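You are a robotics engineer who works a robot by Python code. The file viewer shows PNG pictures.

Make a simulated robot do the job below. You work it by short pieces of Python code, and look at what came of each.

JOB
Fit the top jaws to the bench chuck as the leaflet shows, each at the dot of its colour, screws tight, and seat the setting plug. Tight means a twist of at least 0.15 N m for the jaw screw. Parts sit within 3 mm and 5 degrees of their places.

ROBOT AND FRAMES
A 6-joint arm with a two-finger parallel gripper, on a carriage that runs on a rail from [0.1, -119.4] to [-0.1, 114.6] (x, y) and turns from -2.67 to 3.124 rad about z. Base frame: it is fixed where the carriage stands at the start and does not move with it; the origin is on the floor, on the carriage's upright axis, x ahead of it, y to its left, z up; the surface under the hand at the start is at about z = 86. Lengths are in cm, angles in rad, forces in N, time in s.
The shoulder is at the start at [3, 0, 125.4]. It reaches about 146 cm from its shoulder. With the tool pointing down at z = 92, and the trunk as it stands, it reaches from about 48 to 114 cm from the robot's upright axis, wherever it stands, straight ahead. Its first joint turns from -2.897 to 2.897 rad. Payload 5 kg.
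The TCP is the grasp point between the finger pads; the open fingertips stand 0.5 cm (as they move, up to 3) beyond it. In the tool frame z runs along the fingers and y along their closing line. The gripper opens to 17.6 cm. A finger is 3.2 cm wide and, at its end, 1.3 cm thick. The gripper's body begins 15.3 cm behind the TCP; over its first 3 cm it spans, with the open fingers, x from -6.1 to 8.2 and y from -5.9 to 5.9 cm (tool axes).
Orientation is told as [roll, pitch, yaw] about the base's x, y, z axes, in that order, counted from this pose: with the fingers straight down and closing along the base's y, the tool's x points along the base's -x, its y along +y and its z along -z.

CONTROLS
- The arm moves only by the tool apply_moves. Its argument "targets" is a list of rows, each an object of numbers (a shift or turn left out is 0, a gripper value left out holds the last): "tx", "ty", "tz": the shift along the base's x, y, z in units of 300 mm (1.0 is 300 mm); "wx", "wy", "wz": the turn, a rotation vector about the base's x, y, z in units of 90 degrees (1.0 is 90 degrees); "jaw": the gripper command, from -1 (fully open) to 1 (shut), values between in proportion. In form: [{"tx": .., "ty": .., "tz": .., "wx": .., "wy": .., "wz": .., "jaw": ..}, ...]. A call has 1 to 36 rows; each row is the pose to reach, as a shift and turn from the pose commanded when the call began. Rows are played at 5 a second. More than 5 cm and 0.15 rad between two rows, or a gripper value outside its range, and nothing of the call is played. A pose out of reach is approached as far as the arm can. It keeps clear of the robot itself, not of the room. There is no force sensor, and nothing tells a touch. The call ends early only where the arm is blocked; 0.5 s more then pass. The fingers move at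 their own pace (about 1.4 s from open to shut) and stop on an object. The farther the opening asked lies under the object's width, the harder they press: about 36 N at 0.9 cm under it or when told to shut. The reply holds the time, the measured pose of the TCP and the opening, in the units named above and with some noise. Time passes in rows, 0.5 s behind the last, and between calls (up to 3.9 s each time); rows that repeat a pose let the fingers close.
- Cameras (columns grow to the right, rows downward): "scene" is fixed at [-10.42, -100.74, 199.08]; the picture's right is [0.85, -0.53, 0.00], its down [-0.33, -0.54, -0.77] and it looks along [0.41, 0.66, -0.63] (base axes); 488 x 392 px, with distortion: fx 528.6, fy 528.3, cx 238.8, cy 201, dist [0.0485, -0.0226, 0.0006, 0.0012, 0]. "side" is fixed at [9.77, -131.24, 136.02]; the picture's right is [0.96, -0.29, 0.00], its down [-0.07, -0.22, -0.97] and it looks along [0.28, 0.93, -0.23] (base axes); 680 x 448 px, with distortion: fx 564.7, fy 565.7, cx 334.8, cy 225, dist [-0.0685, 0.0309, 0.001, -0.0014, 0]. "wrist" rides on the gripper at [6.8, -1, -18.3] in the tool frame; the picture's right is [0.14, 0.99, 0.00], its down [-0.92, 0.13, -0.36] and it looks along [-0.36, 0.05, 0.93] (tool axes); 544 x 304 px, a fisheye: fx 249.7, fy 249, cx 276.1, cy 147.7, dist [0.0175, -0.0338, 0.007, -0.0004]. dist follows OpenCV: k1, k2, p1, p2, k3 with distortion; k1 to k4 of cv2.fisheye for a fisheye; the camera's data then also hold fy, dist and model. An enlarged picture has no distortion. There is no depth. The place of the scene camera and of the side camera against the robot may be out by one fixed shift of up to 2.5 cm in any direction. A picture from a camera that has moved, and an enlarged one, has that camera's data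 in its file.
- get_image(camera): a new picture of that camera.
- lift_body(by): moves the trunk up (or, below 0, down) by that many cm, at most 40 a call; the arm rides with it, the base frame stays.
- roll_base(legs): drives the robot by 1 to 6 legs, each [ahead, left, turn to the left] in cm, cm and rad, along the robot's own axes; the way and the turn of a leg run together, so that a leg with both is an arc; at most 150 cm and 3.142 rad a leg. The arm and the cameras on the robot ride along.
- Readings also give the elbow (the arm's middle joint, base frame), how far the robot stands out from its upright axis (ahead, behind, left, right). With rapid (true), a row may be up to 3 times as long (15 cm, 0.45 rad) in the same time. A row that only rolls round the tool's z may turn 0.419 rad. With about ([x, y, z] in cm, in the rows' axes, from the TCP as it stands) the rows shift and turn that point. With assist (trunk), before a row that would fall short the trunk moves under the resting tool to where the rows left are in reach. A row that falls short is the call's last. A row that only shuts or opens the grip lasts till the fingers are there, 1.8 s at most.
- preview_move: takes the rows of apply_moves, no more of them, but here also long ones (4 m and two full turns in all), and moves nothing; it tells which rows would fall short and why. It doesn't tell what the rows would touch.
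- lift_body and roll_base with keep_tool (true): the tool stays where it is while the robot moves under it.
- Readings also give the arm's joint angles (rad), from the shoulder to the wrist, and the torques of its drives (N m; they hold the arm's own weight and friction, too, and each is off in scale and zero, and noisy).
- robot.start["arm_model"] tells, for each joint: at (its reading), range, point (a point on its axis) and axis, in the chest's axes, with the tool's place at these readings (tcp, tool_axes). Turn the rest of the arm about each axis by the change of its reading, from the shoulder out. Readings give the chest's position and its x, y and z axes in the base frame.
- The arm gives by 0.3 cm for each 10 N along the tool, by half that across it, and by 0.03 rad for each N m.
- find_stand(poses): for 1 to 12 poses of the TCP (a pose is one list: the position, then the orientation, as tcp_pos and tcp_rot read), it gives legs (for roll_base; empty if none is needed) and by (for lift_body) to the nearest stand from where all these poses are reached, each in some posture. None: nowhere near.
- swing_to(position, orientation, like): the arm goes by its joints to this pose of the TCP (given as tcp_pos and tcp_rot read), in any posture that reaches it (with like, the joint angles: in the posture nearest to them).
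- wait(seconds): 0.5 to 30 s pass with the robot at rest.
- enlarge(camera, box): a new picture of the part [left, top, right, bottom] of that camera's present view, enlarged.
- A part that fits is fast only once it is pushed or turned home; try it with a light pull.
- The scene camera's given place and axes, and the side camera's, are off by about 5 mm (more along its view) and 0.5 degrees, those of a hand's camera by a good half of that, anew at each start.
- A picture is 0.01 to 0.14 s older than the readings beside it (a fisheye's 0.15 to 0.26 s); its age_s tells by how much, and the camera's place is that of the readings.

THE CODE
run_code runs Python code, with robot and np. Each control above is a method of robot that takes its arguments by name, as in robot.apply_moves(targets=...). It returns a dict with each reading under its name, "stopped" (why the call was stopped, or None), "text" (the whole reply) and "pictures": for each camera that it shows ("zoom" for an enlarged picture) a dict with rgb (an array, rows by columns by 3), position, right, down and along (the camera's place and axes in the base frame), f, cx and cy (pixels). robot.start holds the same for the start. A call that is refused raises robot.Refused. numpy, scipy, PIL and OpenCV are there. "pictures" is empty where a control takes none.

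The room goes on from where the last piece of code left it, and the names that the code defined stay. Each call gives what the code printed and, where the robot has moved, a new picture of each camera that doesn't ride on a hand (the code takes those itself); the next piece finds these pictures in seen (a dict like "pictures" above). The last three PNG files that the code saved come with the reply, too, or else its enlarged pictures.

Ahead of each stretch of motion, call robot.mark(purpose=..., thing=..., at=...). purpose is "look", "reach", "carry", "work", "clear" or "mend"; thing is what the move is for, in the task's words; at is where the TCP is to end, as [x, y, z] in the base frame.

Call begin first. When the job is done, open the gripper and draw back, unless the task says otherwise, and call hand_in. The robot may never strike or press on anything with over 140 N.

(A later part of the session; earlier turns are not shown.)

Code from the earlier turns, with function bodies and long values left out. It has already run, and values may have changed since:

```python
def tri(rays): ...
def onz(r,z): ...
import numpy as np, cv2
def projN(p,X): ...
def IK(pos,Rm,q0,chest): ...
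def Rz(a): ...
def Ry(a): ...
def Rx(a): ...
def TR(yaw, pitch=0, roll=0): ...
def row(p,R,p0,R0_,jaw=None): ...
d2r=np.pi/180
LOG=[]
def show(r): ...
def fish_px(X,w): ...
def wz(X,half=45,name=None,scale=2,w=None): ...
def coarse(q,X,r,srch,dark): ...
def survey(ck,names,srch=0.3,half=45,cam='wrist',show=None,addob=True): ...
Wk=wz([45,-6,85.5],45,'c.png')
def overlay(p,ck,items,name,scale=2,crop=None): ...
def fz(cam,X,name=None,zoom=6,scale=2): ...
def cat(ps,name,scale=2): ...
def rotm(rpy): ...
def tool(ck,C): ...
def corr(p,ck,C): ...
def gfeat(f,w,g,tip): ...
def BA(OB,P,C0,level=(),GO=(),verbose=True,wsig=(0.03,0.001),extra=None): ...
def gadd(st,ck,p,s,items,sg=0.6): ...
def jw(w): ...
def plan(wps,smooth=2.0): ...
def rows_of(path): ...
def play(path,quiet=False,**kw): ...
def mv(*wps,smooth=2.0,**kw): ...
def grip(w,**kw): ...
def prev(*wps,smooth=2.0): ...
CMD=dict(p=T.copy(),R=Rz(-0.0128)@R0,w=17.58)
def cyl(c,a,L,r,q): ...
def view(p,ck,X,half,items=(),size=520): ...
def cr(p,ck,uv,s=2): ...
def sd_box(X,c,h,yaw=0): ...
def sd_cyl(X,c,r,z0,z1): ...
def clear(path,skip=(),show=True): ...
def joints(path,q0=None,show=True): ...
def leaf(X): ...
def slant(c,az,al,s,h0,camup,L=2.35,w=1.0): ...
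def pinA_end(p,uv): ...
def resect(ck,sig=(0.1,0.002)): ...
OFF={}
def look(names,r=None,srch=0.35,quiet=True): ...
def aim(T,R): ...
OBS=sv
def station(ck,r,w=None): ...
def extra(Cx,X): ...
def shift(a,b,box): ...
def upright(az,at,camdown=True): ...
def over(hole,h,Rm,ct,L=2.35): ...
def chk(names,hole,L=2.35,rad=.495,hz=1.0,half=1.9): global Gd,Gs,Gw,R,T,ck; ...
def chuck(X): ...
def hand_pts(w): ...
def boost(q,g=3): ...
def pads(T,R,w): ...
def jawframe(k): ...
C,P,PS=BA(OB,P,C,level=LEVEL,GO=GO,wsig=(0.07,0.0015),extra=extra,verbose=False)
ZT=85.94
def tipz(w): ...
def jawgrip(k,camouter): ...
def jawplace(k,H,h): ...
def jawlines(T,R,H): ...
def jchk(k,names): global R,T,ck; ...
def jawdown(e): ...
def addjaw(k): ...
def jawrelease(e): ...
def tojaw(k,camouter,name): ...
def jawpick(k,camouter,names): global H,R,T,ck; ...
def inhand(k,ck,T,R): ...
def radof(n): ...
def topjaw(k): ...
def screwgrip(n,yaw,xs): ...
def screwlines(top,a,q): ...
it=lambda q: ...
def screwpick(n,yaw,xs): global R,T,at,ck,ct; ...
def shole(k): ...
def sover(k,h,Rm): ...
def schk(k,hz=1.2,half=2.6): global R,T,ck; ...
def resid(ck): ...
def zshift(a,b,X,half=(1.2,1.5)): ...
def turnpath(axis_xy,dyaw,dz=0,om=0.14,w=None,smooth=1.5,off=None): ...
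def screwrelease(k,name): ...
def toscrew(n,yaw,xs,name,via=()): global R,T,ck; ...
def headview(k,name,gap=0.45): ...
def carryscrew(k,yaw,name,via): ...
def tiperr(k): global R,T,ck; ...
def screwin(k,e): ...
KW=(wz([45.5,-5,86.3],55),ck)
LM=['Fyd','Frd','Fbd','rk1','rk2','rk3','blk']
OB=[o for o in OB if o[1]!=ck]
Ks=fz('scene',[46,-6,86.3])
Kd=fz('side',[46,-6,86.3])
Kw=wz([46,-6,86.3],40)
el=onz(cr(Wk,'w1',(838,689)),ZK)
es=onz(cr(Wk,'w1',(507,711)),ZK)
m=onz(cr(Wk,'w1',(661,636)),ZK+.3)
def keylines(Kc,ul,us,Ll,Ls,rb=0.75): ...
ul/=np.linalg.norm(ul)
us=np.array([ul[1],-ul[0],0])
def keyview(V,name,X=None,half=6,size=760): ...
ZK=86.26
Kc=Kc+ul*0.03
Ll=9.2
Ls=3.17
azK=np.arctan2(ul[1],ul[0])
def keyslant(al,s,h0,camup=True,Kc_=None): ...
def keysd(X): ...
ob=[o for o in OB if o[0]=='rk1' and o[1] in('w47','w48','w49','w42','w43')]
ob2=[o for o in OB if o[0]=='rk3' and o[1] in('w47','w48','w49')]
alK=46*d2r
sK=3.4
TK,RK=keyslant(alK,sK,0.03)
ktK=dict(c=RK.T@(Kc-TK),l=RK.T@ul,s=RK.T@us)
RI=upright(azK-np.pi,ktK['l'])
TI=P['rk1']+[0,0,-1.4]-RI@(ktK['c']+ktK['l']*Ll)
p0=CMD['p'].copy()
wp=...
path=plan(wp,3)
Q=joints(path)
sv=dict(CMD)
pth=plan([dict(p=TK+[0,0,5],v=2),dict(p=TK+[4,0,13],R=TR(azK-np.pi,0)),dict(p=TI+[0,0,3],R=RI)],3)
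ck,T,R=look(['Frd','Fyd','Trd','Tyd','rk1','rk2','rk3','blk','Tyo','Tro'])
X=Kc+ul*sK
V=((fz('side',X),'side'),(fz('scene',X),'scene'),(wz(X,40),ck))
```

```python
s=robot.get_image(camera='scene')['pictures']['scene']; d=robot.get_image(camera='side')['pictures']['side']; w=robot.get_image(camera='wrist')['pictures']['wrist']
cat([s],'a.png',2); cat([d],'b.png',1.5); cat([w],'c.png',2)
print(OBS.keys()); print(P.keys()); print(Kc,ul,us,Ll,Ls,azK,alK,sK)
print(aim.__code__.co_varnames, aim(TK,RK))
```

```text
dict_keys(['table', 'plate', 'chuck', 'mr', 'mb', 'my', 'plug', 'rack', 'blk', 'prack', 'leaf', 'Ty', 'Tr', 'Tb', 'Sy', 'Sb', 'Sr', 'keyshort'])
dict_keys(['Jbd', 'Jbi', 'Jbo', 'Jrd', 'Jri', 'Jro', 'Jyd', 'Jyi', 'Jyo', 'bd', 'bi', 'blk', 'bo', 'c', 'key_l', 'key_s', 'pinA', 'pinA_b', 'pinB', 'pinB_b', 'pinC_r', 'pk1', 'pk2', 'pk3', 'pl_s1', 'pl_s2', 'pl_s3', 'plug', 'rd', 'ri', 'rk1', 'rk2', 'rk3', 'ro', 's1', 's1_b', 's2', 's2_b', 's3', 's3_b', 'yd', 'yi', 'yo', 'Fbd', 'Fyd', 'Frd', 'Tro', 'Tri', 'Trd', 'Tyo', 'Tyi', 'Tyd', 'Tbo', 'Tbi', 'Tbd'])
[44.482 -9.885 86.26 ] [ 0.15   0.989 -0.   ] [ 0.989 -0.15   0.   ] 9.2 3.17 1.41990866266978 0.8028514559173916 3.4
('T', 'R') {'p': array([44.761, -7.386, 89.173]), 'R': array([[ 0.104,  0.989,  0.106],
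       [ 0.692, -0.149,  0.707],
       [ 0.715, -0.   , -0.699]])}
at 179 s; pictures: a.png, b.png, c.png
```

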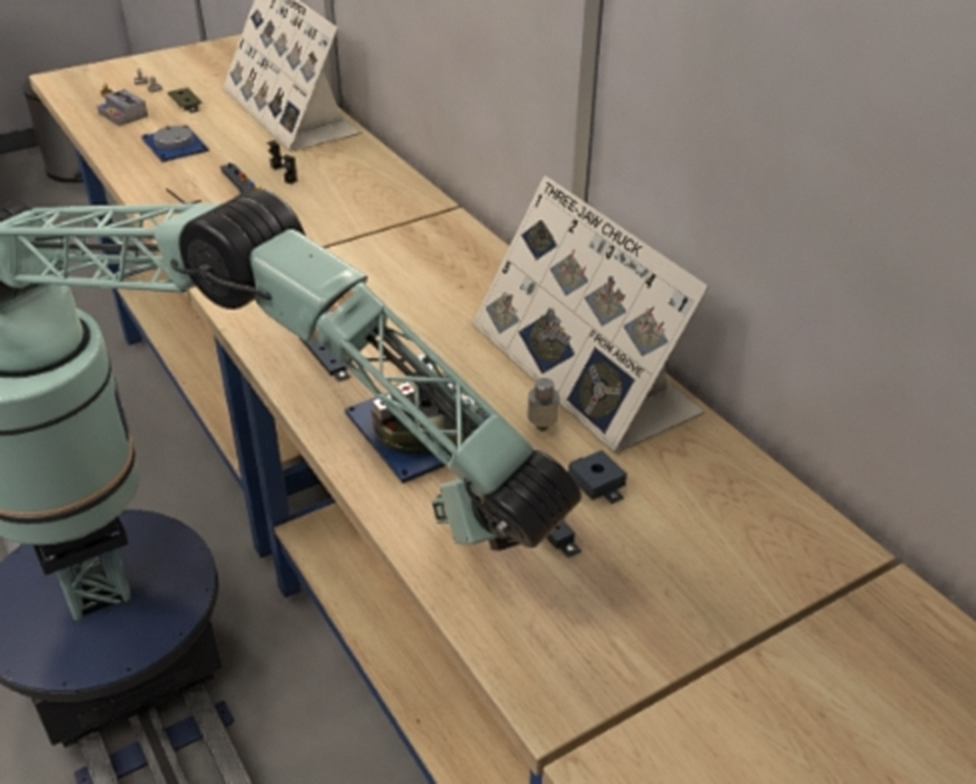

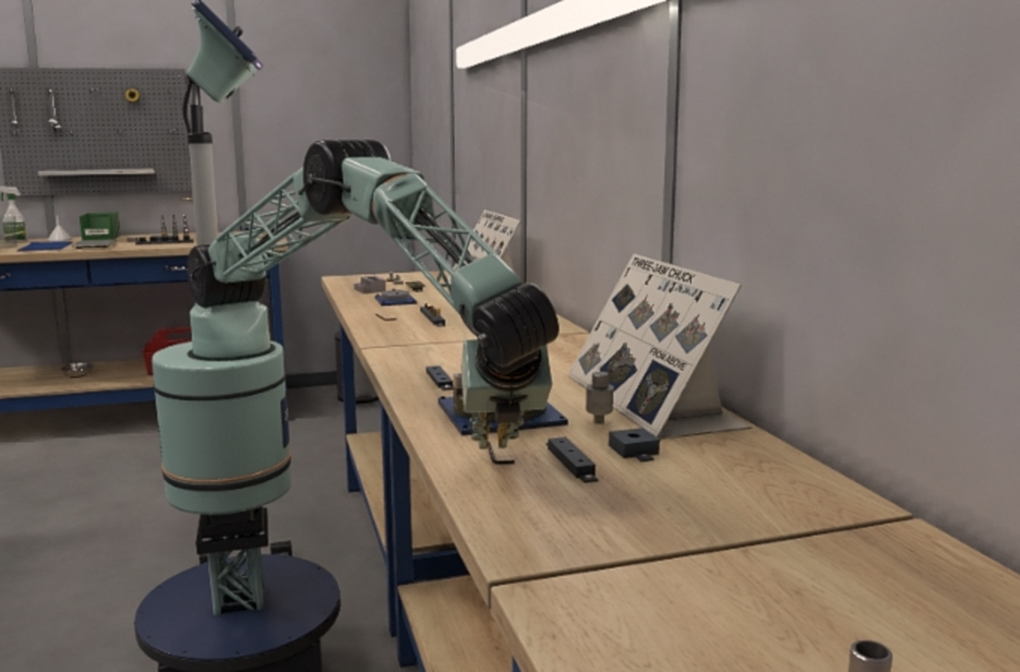

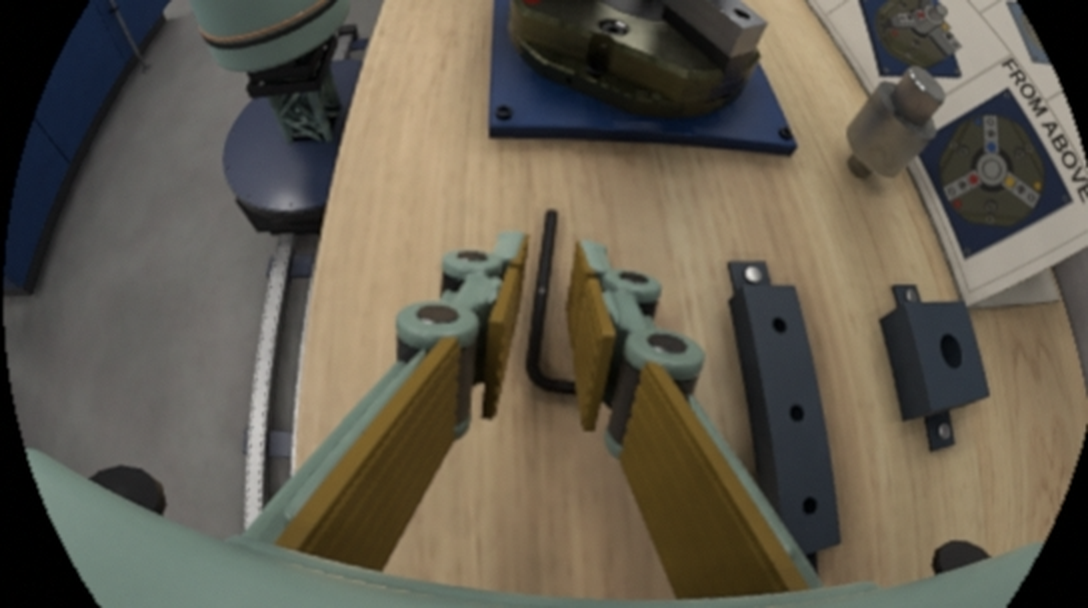

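```python
robot.mark(purpose='reach',thing='hex key',at=[float(x) for x in TK])
a=aim(TK,RK)
r=mv(dict(p=a['p']+[0,0,0.4],R=a['R'],v=0.6),dict(p=a['p'],v=0.25),dict(n=1),smooth=0.8)
r=grip(0)
print(r['text'])
wK=robot.get_image(camera='wrist')['pictures']['wrist']
z=wz(Kc+ul*4,half=75,w=wK); zs=boost(fz('side',Kc+ul*3),1.5)
cat([z],'a.png',2); cat([zs],'b.png',1.4)
```

```text
t 179.8 stop None cmd [44.76 -7.39 89.17] err [-0.01  0.15 -0.07] [ 0.002  0.002 -0.002] w 1.99 q [1.18 1.14 0.   0.92 0.38 1.79 0.47] tq [-1.94, -76.57, 2.28, -17.57, 1.02, 1.25, -0.1]
t 180.8 stop None cmd [44.76 -7.39 89.17] err [ 0.02  0.06 -0.03] [ 0.006  0.    -0.002] w 0.7 q [1.18 1.14 0.   0.92 0.38 1.79 0.47] tq [-2.12, -77.15, 1.27, -20.29, 1.6, 2.42, -0.15]
t: 180.8
tcp_pos: [44.78, -7.33, 89.14]
tcp_rot: [-0.002, 0.802, -1.724]
grip_width: 0.7
joint angles: [1.182, 1.14, 0.0, 0.922, 0.377, 1.791, 0.473]
joint torques: [-2.12, -77.15, 1.27, -20.29, 1.6, 2.42, -0.15]
elbow: [25.3, 9.7, 130.77]
joints allow a turn about the tool's z of: [2.443, -3.491]
trunk travel left (down, up): [-4.1, 30.9]
robot x, y, heading: [-0.17, 66.36, -0.011]
stands out: [50.6, 24.7, 71.4, 209.0]
chest position: [-0.09, 66.43, 107.38]
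chest axes: [[0.9999, -0.0145, 0.0], [0.0145, 0.9999, 0.0], [0.0, 0.0, 1.0]]
at 181 s; pictures: scene, side, a.png, b.png
```

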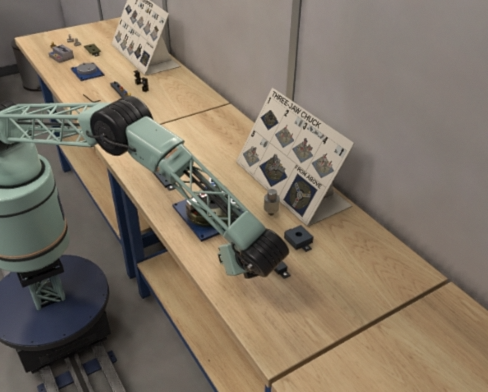

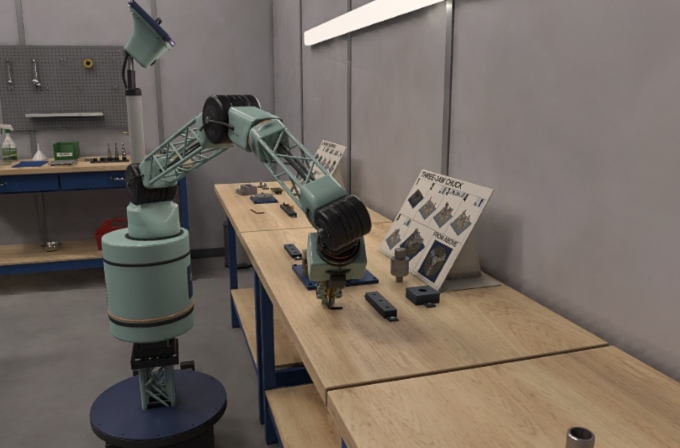

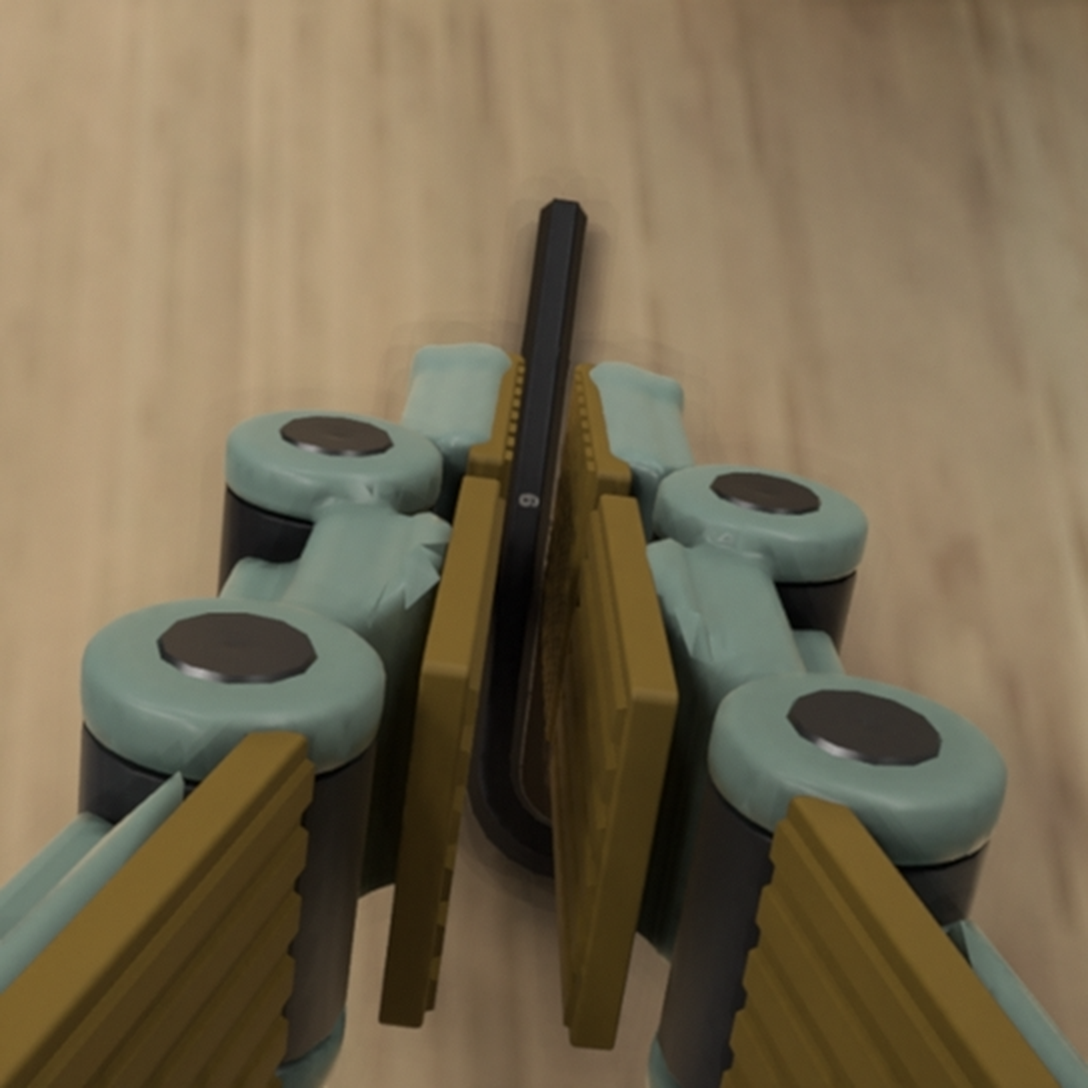

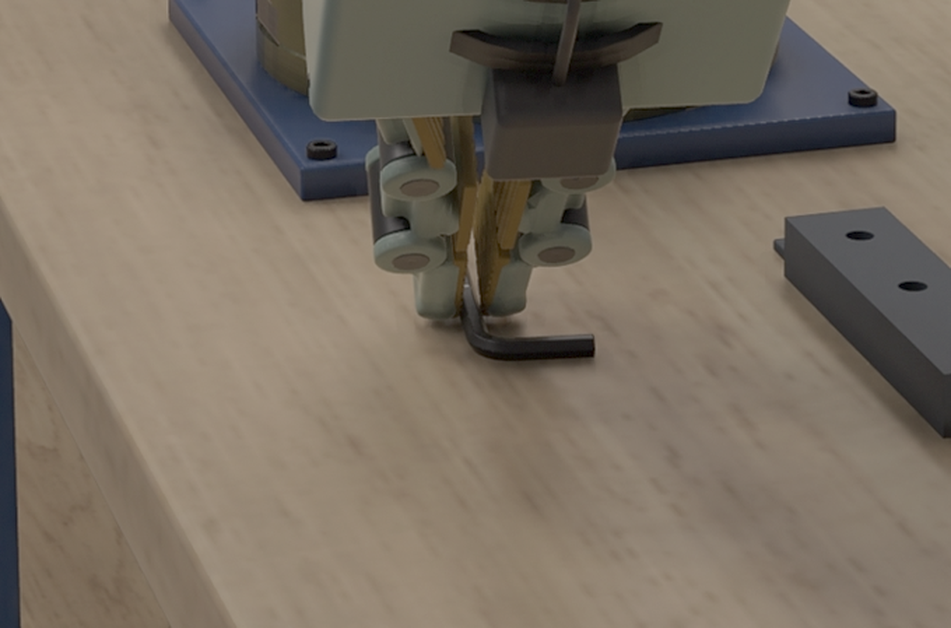

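```python
print(ktK, TI, RI, P['rk1'], OBS['rack'], OBS['keyshort'])
tipK=ktK['c']+ktK['l']*Ll
print('tip in tool',tipK, 'tip at TI', TI+RI@tipK, RI@ktK['l'], RI@ktK['s'])
Th=TI+[0,0,1.4+1.2]
wps=[dict(p=CMD['p']+[0,0,4],v=1.5),dict(p=TK+[4,0,13],R=TR(azK-np.pi,0),v=3,om=0.14),dict(p=Th+[0,0,2.5],R=RI,v=3,om=0.14),dict(p=Th,v=1.2),dict(n=1)]
path=plan(wps,2.0); print(len(path)); clear(path,skip=('keyshort',)); joints(path)
for e in path: 
    pass
print(type(path[0]), path[0])
```

```text
{'c': array([-3.733,  0.   ,  0.173]), 'l': array([0.695, 0.   , 0.719]), 's': array([-0.,  1.,  0.])} [56.911 -5.259 93.192] [[ 0.108  0.989 -0.104]
 [ 0.711 -0.15  -0.687]
 [-0.695  0.    -0.719]] [56.489 -8.032 87.861] <function <lambda> at 0x7fd71c0d31a0> <function keysd at 0x7fd71bd6c9a0>
tip in tool [2.658 0.    6.791] tip at TI [56.489 -8.032 86.461] [ 0.  0. -1.] [ 0.989 -0.15   0.   ]
19
clearance [('table', (0.53, 0)), ('rack', (4.81, 17)), ('Ty', (5.21, 18)), ('Tb', (5.53, 17)), ('Sy', (5.95, 17))] of 19
q end [ 0.69  0.68  0.    1.84 -1.36  0.65  2.17] min [ 0.69  0.61  0.    0.91 -1.36  0.6   0.47] max [1.18 1.14 0.   1.84 0.38 1.82 2.17] step [0.06 0.08 0.   0.1  0.32 0.15 0.34]
<class 'tuple'> (array([44.761, -7.386, 89.587]), array([[ 0.104,  0.989,  0.106],
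       [ 0.692, -0.149,  0.707],
       [ 0.715, -0.   , -0.699]]), 0.0)
at 181 s; pictures: none, as the robot has not moved
```

```python
robot.mark(purpose='carry',thing='hex key',at=[float(x) for x in TI])
r=play(path)
ck,T,R=look(['rk1','rk2','rk3','blk'])
print(T,OFF)
Kw=lambda T,R,kt:(T+R@kt['c'],R@kt['l'],R@kt['s'])
c_,l_,s_=Kw(T,R,ktK)
it=keylines(c_,l_,s_,Ll,Ls,0.9)
X=c_+l_*Ll*0.6
pw=wz(X,half=70); ps=boost(fz('side',X),1.5); pc=boost(fz('scene',X),1.5)
cat([view(pw,ck,X,7,it+['rk1'],700),view(ps,'side',X,7,it+['rk1'],700),view(pc,'scene',X,7,it+['rk1'],700)],'a.png',0.9)
```

```text
t 185.0 stop None cmd [56.91 -5.26 95.79] err [ 0.21 -0.18 -0.18] [ 0.003  0.004 -0.001] w 0.7 q [ 0.69  0.68  0.    1.83 -1.35  0.65  2.16] tq [-2.34, -60.06, 1.86, -17.79, -0.63, 1.11, -0.07]
used ['rk1', 'rk2', 'blk']
w64 n 3 rms 0.57 T [57.031 -5.495 95.606] off [ 0.12  -0.236 -0.186] [ 0.001  0.005 -0.002] sd [0.016 0.019 0.017]
[57.031 -5.495 95.606] {'p': array([ 0.12 , -0.236, -0.186]), 'R': array([[ 1.   ,  0.002,  0.005],
       [-0.002,  1.   , -0.001],
       [-0.005,  0.001,  1.   ]])}
at 185 s; pictures: scene, side, a.png
```

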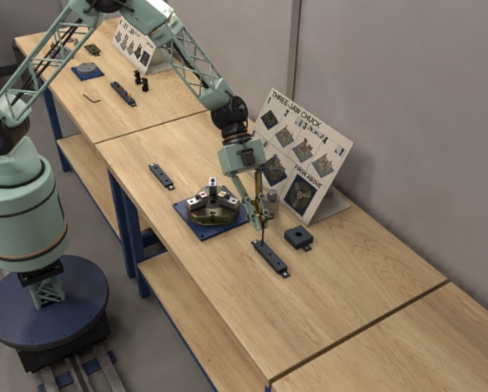

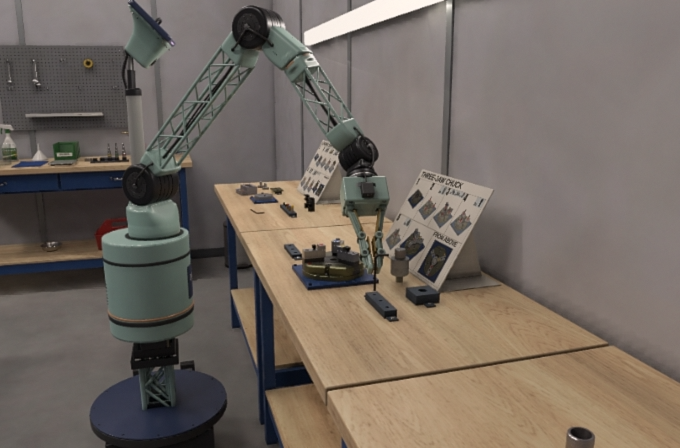

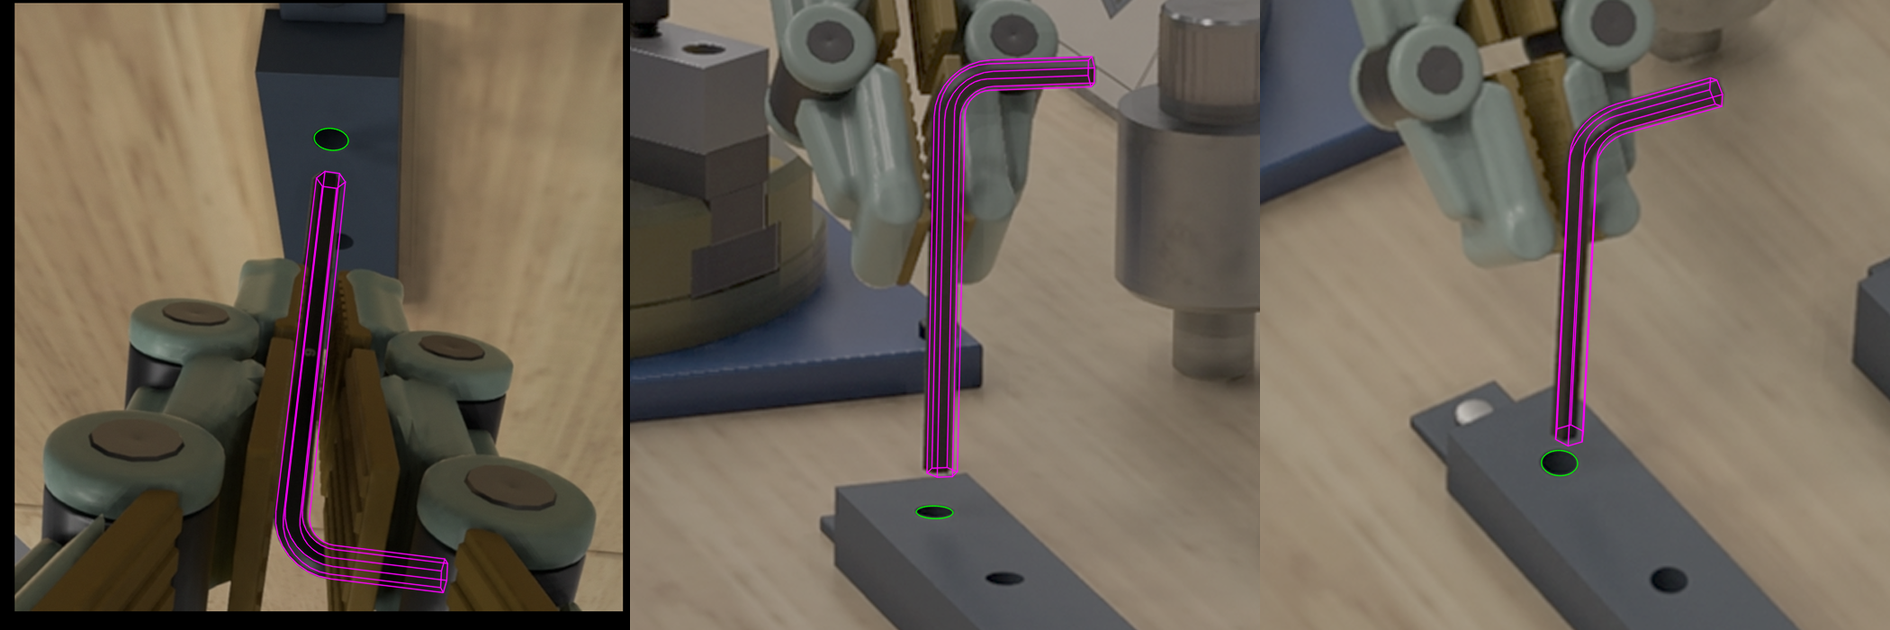

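```python
tip=c_+l_*Ll; print(tip, P['rk1'], l_, s_)
pw2=wz(tip,half=45)
V=((boost(pw2,1.8),ck),(ps,'side'),(pc,'scene'))
ends=[it[6]]
cat([view(p,k,tip+[0,0,-0.3],1.3,ends+['rk1'],600) for p,k in V],'a.png',1)
cat([view(p,k,tip+[0,0,-0.3],1.3,[],600) for p,k in V],'b.png',1)
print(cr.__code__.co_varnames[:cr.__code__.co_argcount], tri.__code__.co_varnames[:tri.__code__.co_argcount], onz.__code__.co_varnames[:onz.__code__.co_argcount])
```

```text
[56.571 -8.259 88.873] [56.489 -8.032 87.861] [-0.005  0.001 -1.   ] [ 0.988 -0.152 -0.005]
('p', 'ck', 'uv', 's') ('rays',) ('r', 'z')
at 185 s; pictures: a.png, b.png
```

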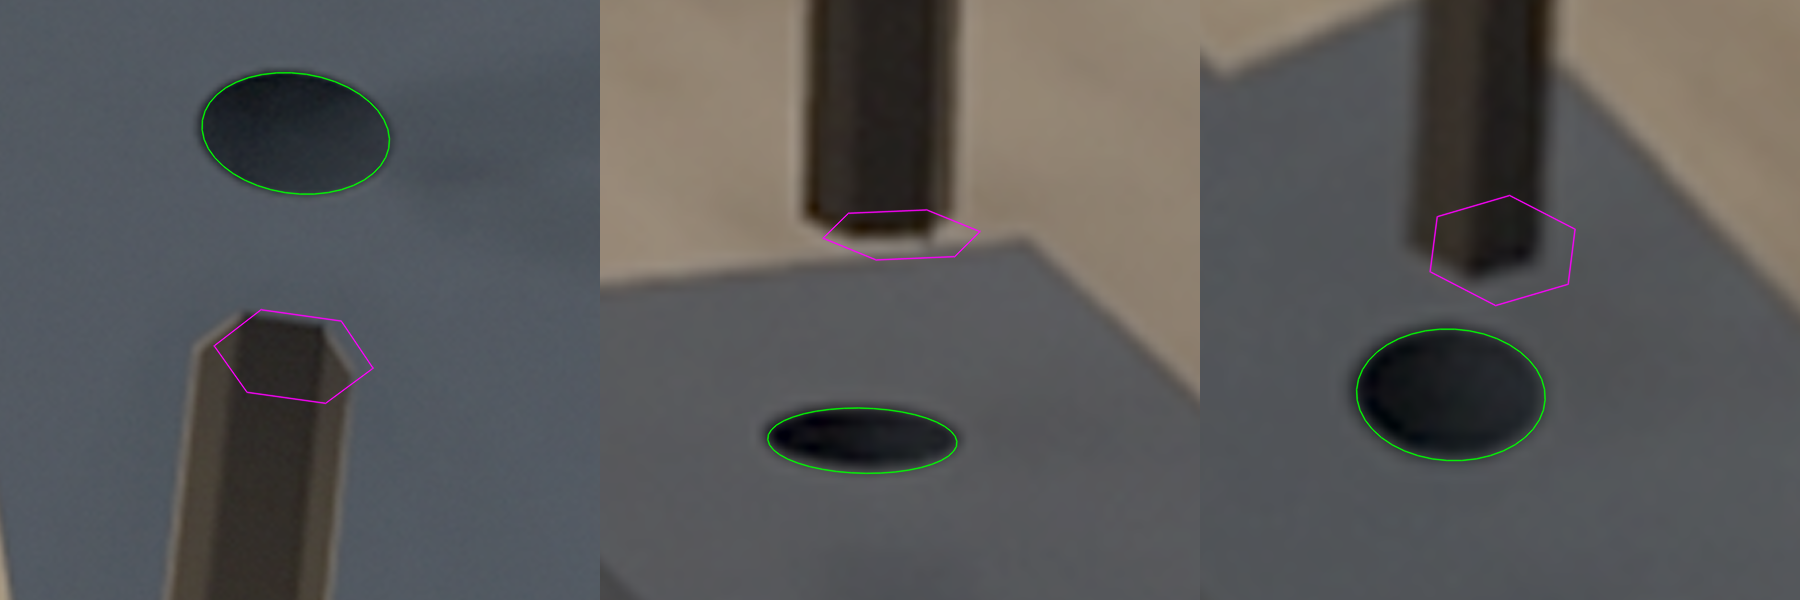

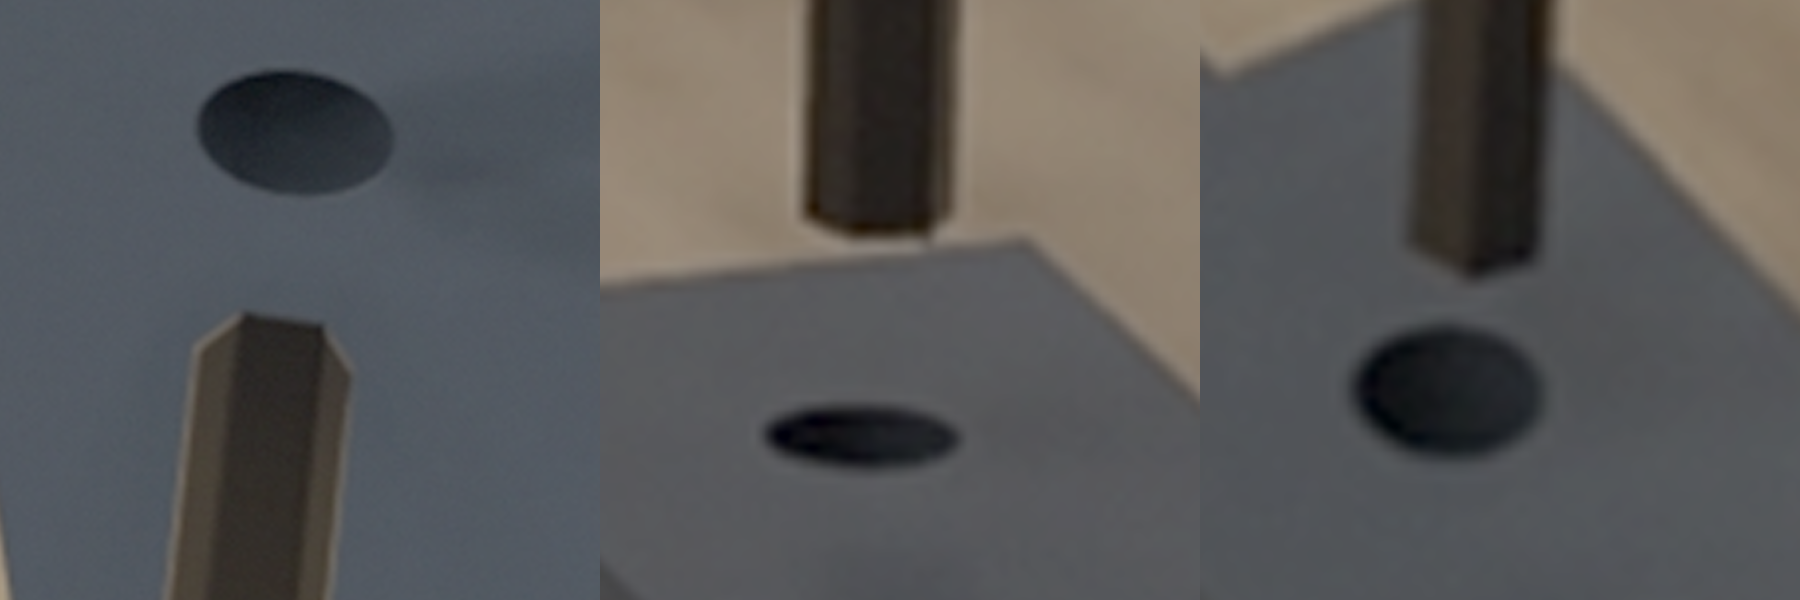

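```python
def vray(v,uv):
    d=v['along']+v['right']*(uv[0]-v['cx'])/v['f']+v['down']*(uv[1]-v['cy'])/v['f']; return (np.array(v['position'],float),d/np.linalg.norm(d))
def tri3(rs):
    A=np.zeros((3,3)); b=np.zeros(3)
    for o,d in rs: M=np.eye(3)-np.outer(d,d); A+=M; b+=M@o
    X=np.linalg.solve(A,b); return X,[round(float(np.linalg.norm((np.eye(3)-np.outer(d,d))@(X-o))),3) for o,d in rs]
vs=[view(p,k,tip+[0,0,-0.3],1.3,[],600) for p,k in V]
print([projN(v,tip) for v in vs])
tipm,res=tri3([vray(v,uv) for v,uv in zip(vs,[(275,360),(280,213),(274,224)])]); print(tipm,res,tipm-tip)
e_=c_+s_*Ls
pw3=wz(c_+s_*1.5,half=45)
V3=((boost(pw3,1.8),ck),(ps,'side'),(pc,'scene'))
cat([view(p,k,c_+s_*1.5,2.4,it,600) for p,k in V3],'a.png',1)
cat([view(p,k,c_+s_*1.5,2.4,[],600) for p,k in V3],'b.png',1)
```

```text
[array([293.179, 356.557]), array([301.008, 234.393]), array([302.152, 249.945])]
[56.504 -8.155 88.96 ] [0.01, 0.018, 0.017] [-0.066  0.104  0.087]
at 185 s; pictures: a.png, b.png
```

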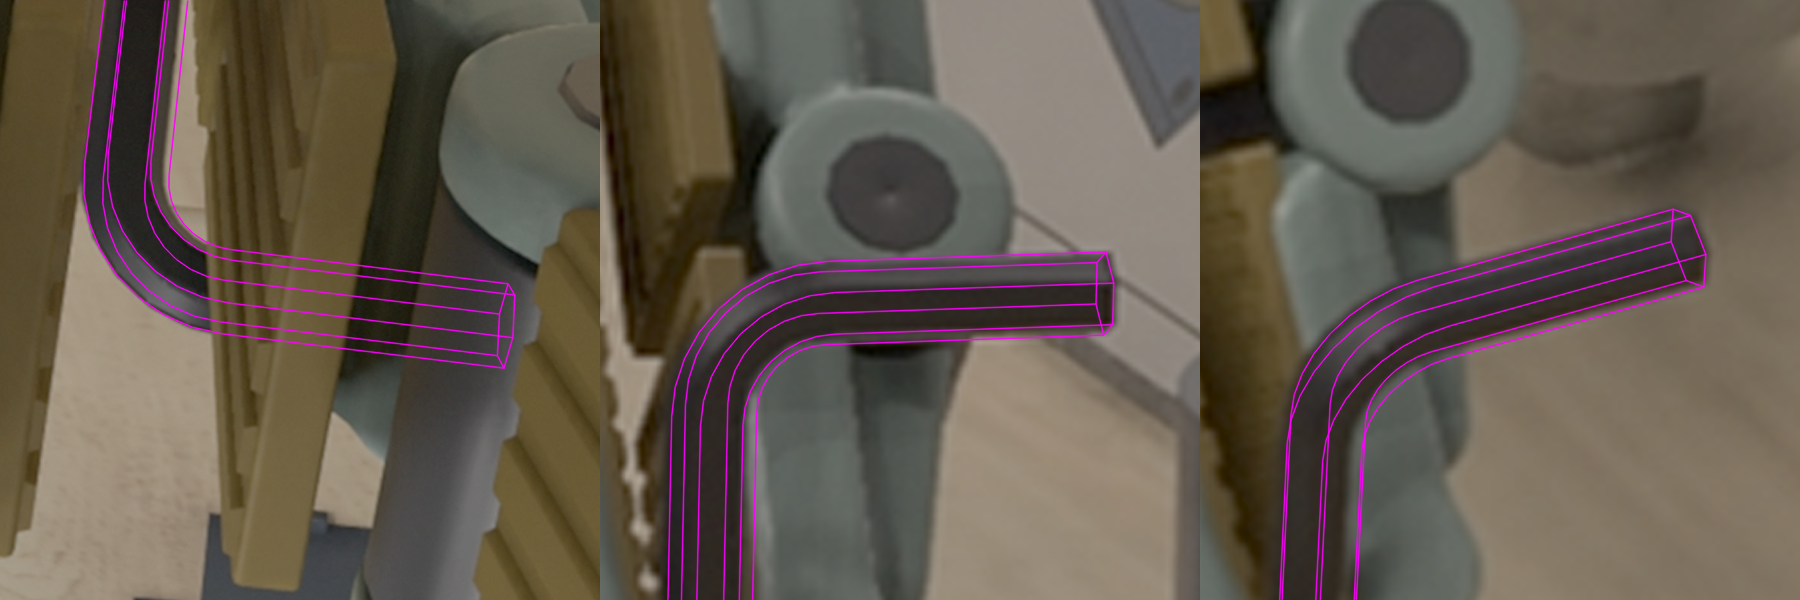

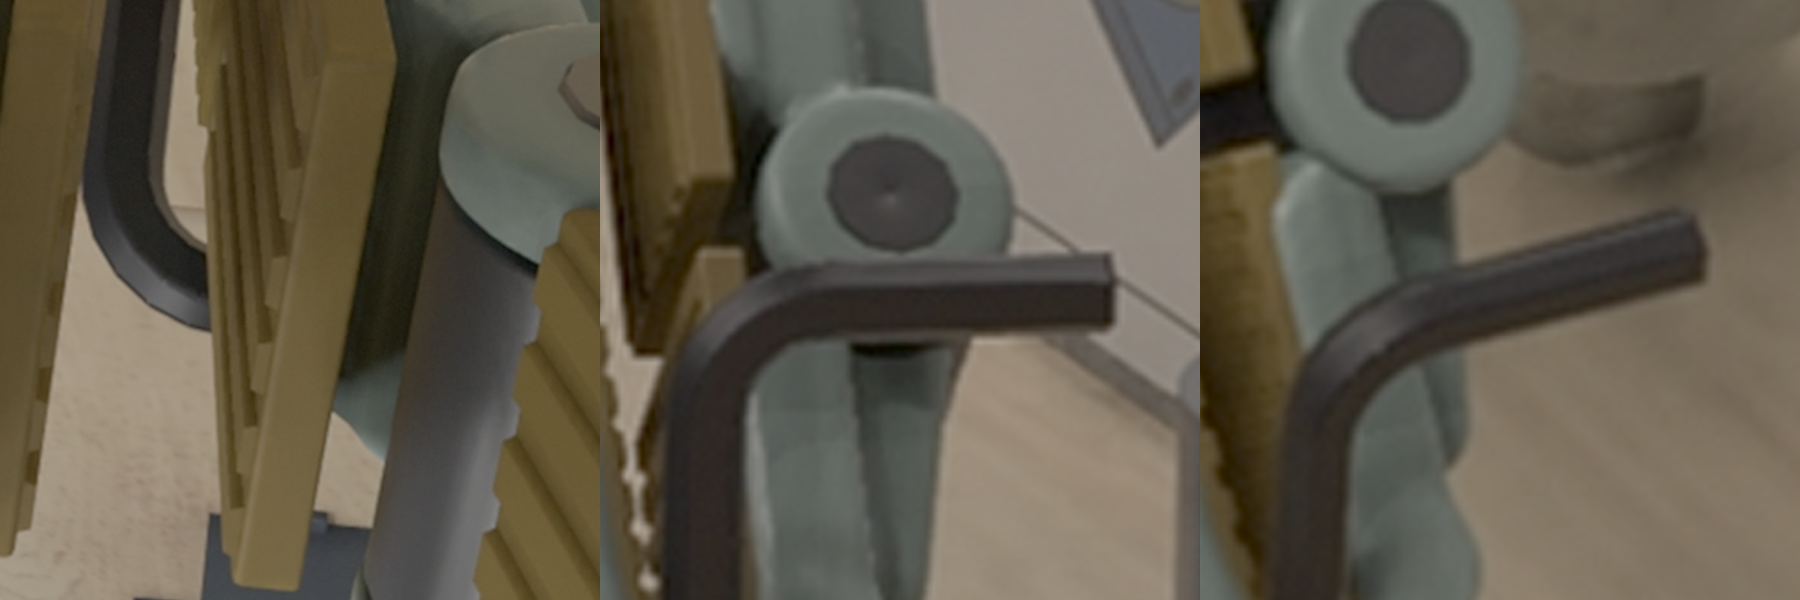

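```python
Ll=9.11
cm=c_+np.array([-0.035,0.02,0.0]); lm=(tipm-cm)/np.linalg.norm(tipm-cm); sm=s_-lm*(s_@lm); sm/=np.linalg.norm(sm)
ktK2=dict(c=R.T@(cm-T),l=R.T@lm,s=R.T@sm); print(ktK2,np.linalg.norm(tipm-cm),lm)
dlt=np.r_[P['rk1'][:2]-tipm[:2],P['rk1'][2]+0.22-tipm[2]]
r=mv(dict(p=CMD['p']+dlt,v=0.5),dict(n=1))
ck,T,R=look(['rk1','rk2','rk3','blk'])
c_,l_,s_=Kw(T,R,ktK2); tip=c_+l_*Ll; print(tip,tip-P['rk1'])
it=keylines(c_,l_,s_,Ll,Ls,0.9)
V=((boost(wz(tip,half=45),1.8),ck),(boost(fz('side',tip),1.8),'side'),(boost(fz('scene',tip),1.8),'scene'))
cat([view(p,k,P['rk1'],1.0,[it[6],'rk1'],600) for p,k in V],'a.png',1)
```

```text
{'c': array([-3.723, -0.038,  0.163]), 'l': array([ 0.701, -0.005,  0.713]), 's': array([0.003, 1.   , 0.003])} 9.11358074238213 [-0.008  0.01  -1.   ]
t 186.0 stop None cmd [56.9  -5.14 94.91] err [-0.14  0.11 -0.12] [ 0.002  0.004 -0.001] w 0.7 q [ 0.69  0.69  0.    1.84 -1.38  0.65  2.19] tq [-1.09, -59.26, 2.98, -17.95, -0.91, 1.3, 0.03]
used ['rk1', 'blk']
w65 n 2 rms 0.11 T [56.913 -5.167 94.765] off [ 0.018 -0.031 -0.147] [0.002 0.004 0.   ] sd [0.016 0.026 0.02 ]
[56.4   -7.823 88.121] [-0.089  0.209  0.26 ]
at 186 s; pictures: scene, side, a.png
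```

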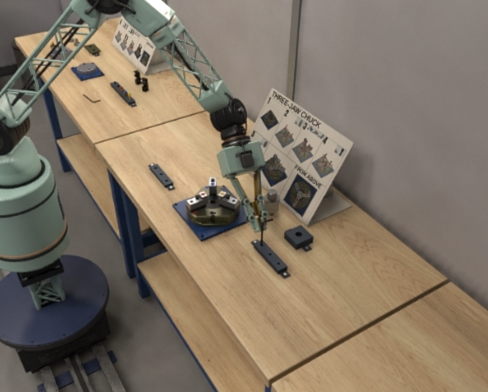

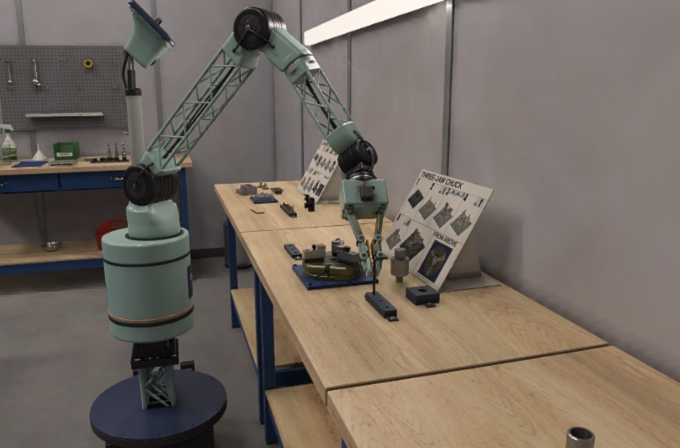

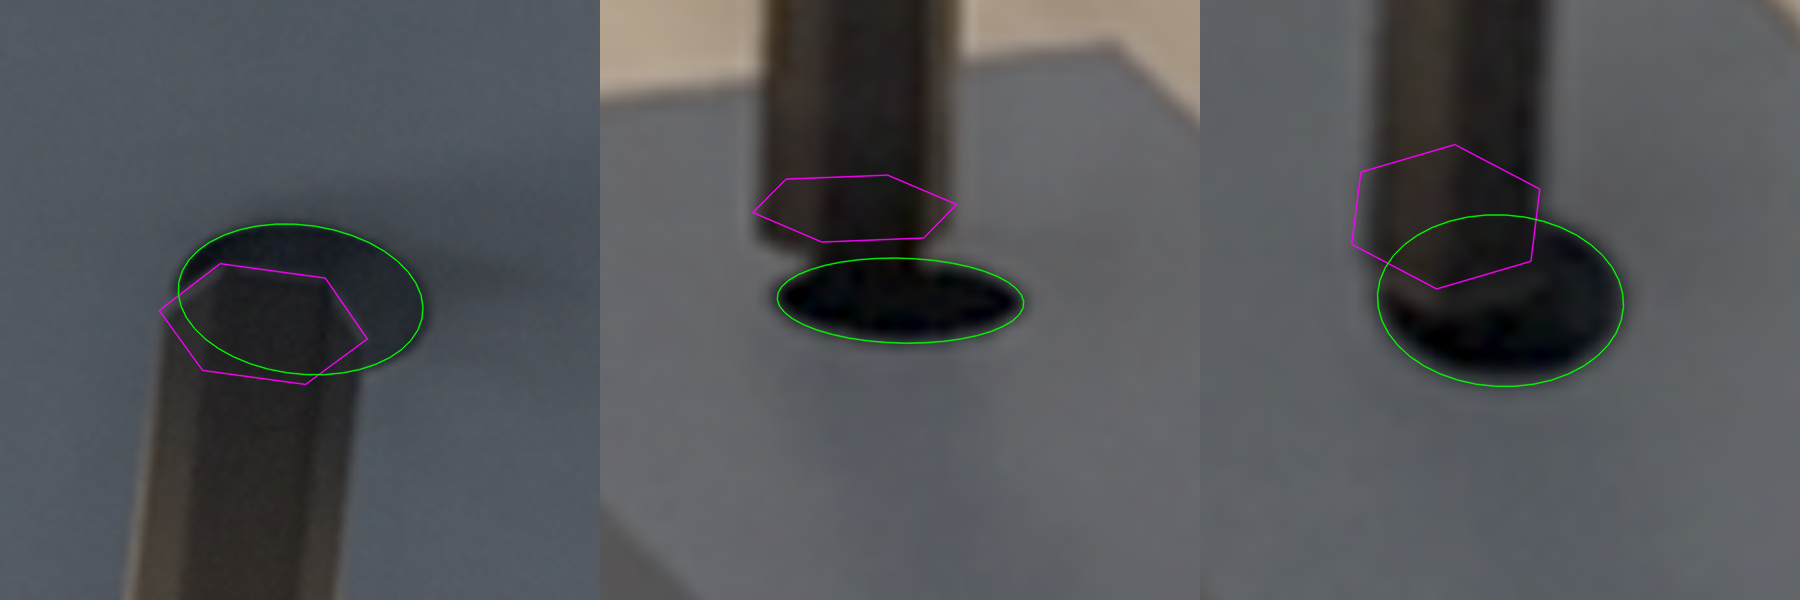

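```python
vs=[view(p,k,P['rk1'],1.0,[],600) for p,k in V]
tipm,res=tri3([vray(v,uv) for v,uv in zip(vs,[(263,329),(256,232),(259,243)])]); print(tipm,res,tipm-P['rk1'])
for e in LOG[-12:]: print(e if not isinstance(e,dict) else {k:(np.round(v,3) if isinstance(v,(np.ndarray,list,float)) else v) for k,v in e.items() if k in('t','cmd','err','p')})
```

```text
[56.387 -7.913 88.073] [0.004, 0.013, 0.009] [-0.102  0.119  0.212]
{'t': np.float64(161.6), 'cmd': {'p': array([ 38.567, -15.671,  92.019]), 'R': array([[-0.94 ,  0.34 , -0.001],
       [ 0.34 ,  0.94 , -0.001],
       [ 0.001, -0.001, -1.   ]]), 'w': 2.4}}
{'t': np.float64(162.8), 'cmd': {'p': array([ 38.455, -15.54 ,  92.019]), 'R': array([[-0.94 ,  0.34 , -0.001],
       [ 0.34 ,  0.94 , -0.001],
       [ 0.001, -0.001, -1.   ]]), 'w': 0.2}}
{'t': np.float64(166.8), 'cmd': {'p': array([ 45.725,  14.081, 100.739]), 'R': array([[-0.906, -0.423,  0.   ],
       [-0.423,  0.906,  0.   ],
       [ 0.   ,  0.   , -1.   ]]), 'w': 0.2}}
{'t': np.float64(169.0), 'cmd': {'p': array([45.747, 14.069, 98.272]), 'R': array([[-0.906, -0.423,  0.   ],
       [-0.423,  0.906,  0.   ],
       [ 0.   ,  0.   , -1.   ]]), 'w': 0.2}}
{'t': np.float64(170.3), 'cmd': {'p': array([45.666, 14.07 , 97.583]), 'R': array([[-0.906, -0.423,  0.   ],
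       [-0.423,  0.906,  0.   ],
       [ 0.   ,  0.   , -1.   ]]), 'w': 0.2}}
{'t': np.float64(172.2), 'cmd': {'p': array([45.713, 15.179, 97.583]), 'R': array([[-0.891,  0.454,  0.   ],
       [ 0.454,  0.891,  0.   ],
       [ 0.   ,  0.   , -1.   ]]), 'w': 0.2}}
{'t': np.float64(173.6), 'cmd': {'p': array([45.713, 15.179, 97.833]), 'R': array([[-0.891,  0.454,  0.   ],
       [ 0.454,  0.891,  0.   ],
       [ 0.   ,  0.   , -1.   ]]), 'w': 2.4}}
{'t': np.float64(178.5), 'cmd': {'p': array([44.853, -7.444, 90.565]), 'R': array([[ 0.104,  0.989,  0.108],
       [ 0.687, -0.15 ,  0.711],
       [ 0.719,  0.   , -0.695]]), 'w': 1.9}}
{'t': np.float64(179.8), 'cmd': {'p': array([44.761, -7.386, 89.173]), 'R': array([[ 0.104,  0.989,  0.106],
       [ 0.692, -0.149,  0.707],
       [ 0.715, -0.   , -0.699]]), 'w': 1.9}}
{'t': np.float64(180.8), 'cmd': {'p': array([44.761, -7.386, 89.173]), 'R': array([[ 0.104,  0.989,  0.106],
       [ 0.692, -0.149,  0.707],
       [ 0.715, -0.   , -0.699]]), 'w': 0}}
{'t': np.float64(185.0), 'cmd': {'p': array([56.911, -5.259, 95.792]), 'R': array([[ 0.108,  0.989, -0.104],
       [ 0.711, -0.15 , -0.687],
       [-0.695,  0.   , -0.719]]), 'w': 0}}
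{'t': np.float64(186.0), 'cmd': {'p': array([56.896, -5.136, 94.912]), 'R': array([[ 0.108,  0.989, -0.104],
       [ 0.711, -0.15 , -0.687],
       [-0.695,  0.   , -0.719]]), 'w': 0}}
at 186 s; pictures: none, as the robot has not moved
```

```python
r=mv(dict(p=CMD['p']+[0.10,-0.115,-0.08],v=0.3),dict(n=1))
def tipview(X,name='a.png',items=(),half=1.0,g=1.8,wg=1.8):
    V=((boost(wz(X,half=45),wg),ck),(boost(fz('side',X),g),'side'),(boost(fz('scene',X),g),'scene'))
    vs=[view(p,k,X,half,list(items),600) for p,k in V]; cat(vs,name,1); return vs
ck,T,R=look(['rk1','rk2','rk3','blk'])
vs=tipview(P['rk1'],items=['rk1'])
```

```text
t 186.9 stop None cmd [57.   -5.25 94.83] err [-0.11 -0.02 -0.12] [-0.002 -0.003 -0.002] w 0.7 q [ 0.69  0.69  0.    1.85 -1.39  0.65  2.21] tq [-3.4, -57.86, 0.08, -16.67, -0.5, 1.69, -0.16]
used ['rk1', 'blk']
w66 n 2 rms 0.25 T [56.92  -5.307 94.646] off [-0.076 -0.057 -0.186] [-0.003  0.002  0.001] sd [0.018 0.029 0.022]
at 187 s; pictures: scene, side, a.png
```

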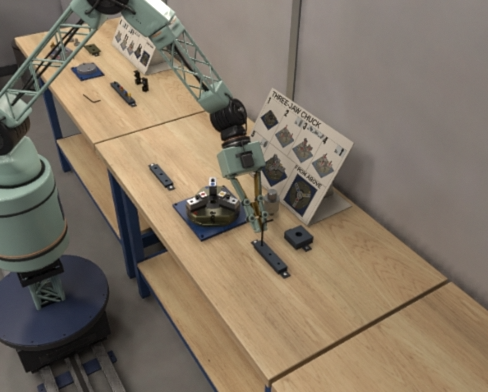

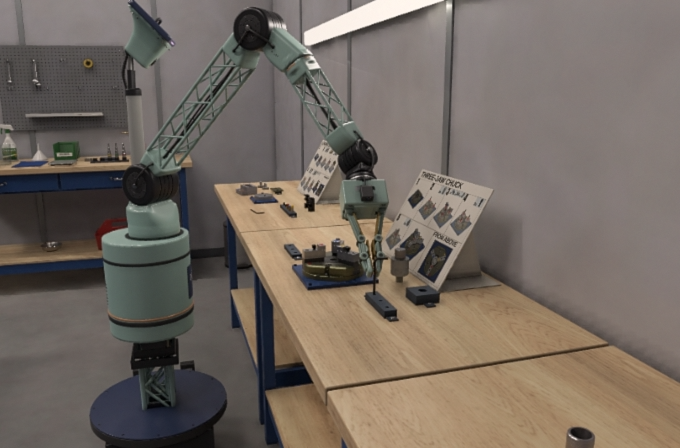

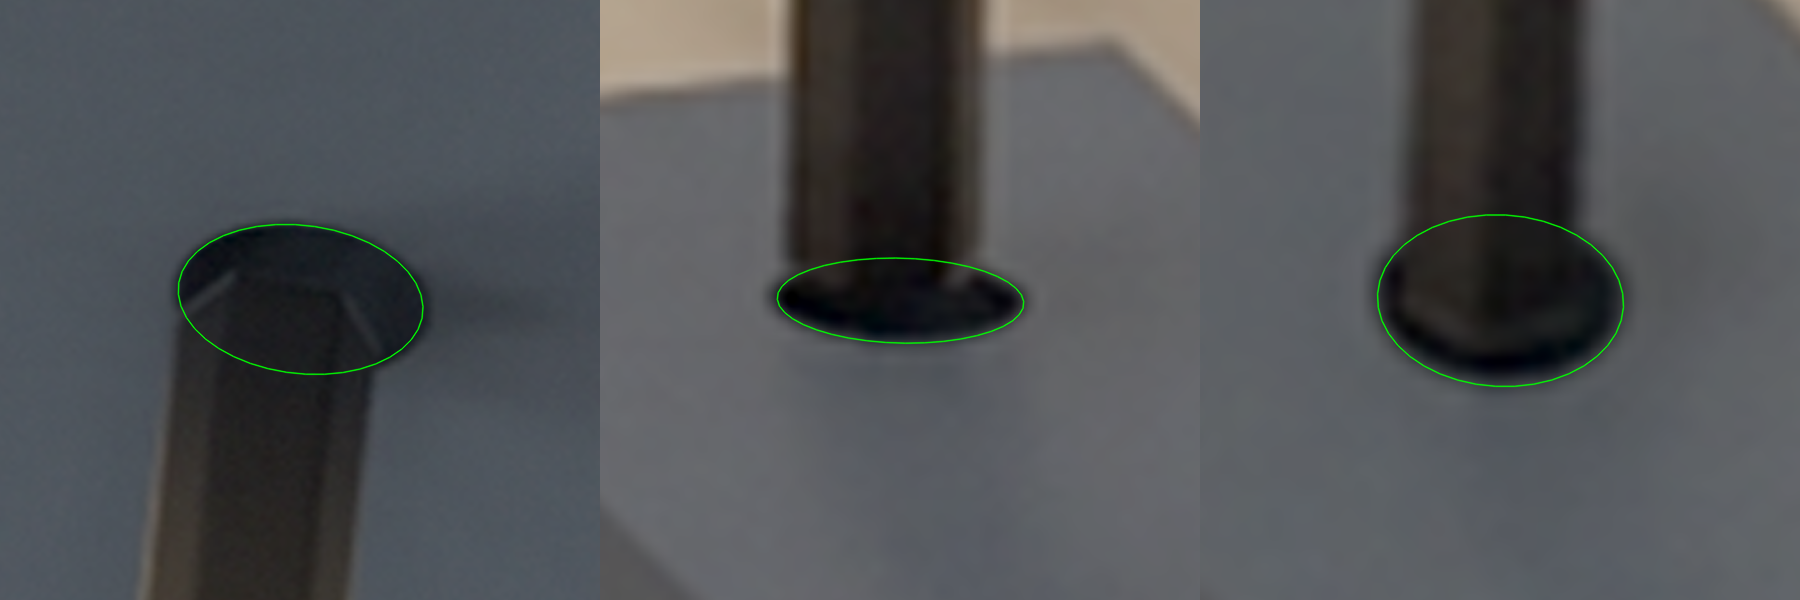

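```python
tipm,res=tri3([vray(v,uv) for v,uv in zip(vs,[(282,332),(283,258),(292,272)])]); print(tipm-P['rk1'],res)
h=tipm[2]-P['rk1'][2]
p0=CMD['p'].copy()
r=mv(dict(p=p0+[0.045,-0.02,-0.05],v=0.15),dict(p=p0+[0.045,-0.02,-h-0.3],v=0.15),dict(p=p0+[0.045,-0.02,-h-1.3],v=0.4),dict(n=1),smooth=0.2)
ck,T,R=look(['rk1','rk2','rk3','blk'])
c_,l_,s_=Kw(T,R,ktK2); tip=c_+l_*Ll; print(tip-P['rk1'])
it=keylines(c_,l_,s_,Ll,Ls,0.9); X=c_+l_*Ll*0.5
cat([view(wz(X,half=70),ck,X,6,it+['rk1'],700),view(boost(fz('side',X),1.5),'side',X,6,it+['rk1'],700),view(boost(fz('scene',X),1.5),'scene',X,6,it+['rk1'],700)],'a.png',0.9)
```

```text
[-0.046  0.01   0.145] [0.004, 0.012, 0.013]
t 188.4 stop None cmd [57.04 -5.27 93.39] err [ 0.03 -0.02  0.62] [-0.021 -0.003 -0.004] w 0.7 q [ 0.68  0.7   0.    1.85 -1.44  0.66  2.26] tq [-4.52, -45.01, 1.8, -10.54, 1.41, -1.94, -0.1]
used ['rk1', 'blk']
w67 n 2 rms 0.13 T [57.081 -5.234 94.252] off [0.041 0.036 0.865] [-0.022 -0.004 -0.003] sd [0.015 0.026 0.019]
[ 0.12  -0.019 -0.19 ]
at 188 s; pictures: scene, side, a.png
```

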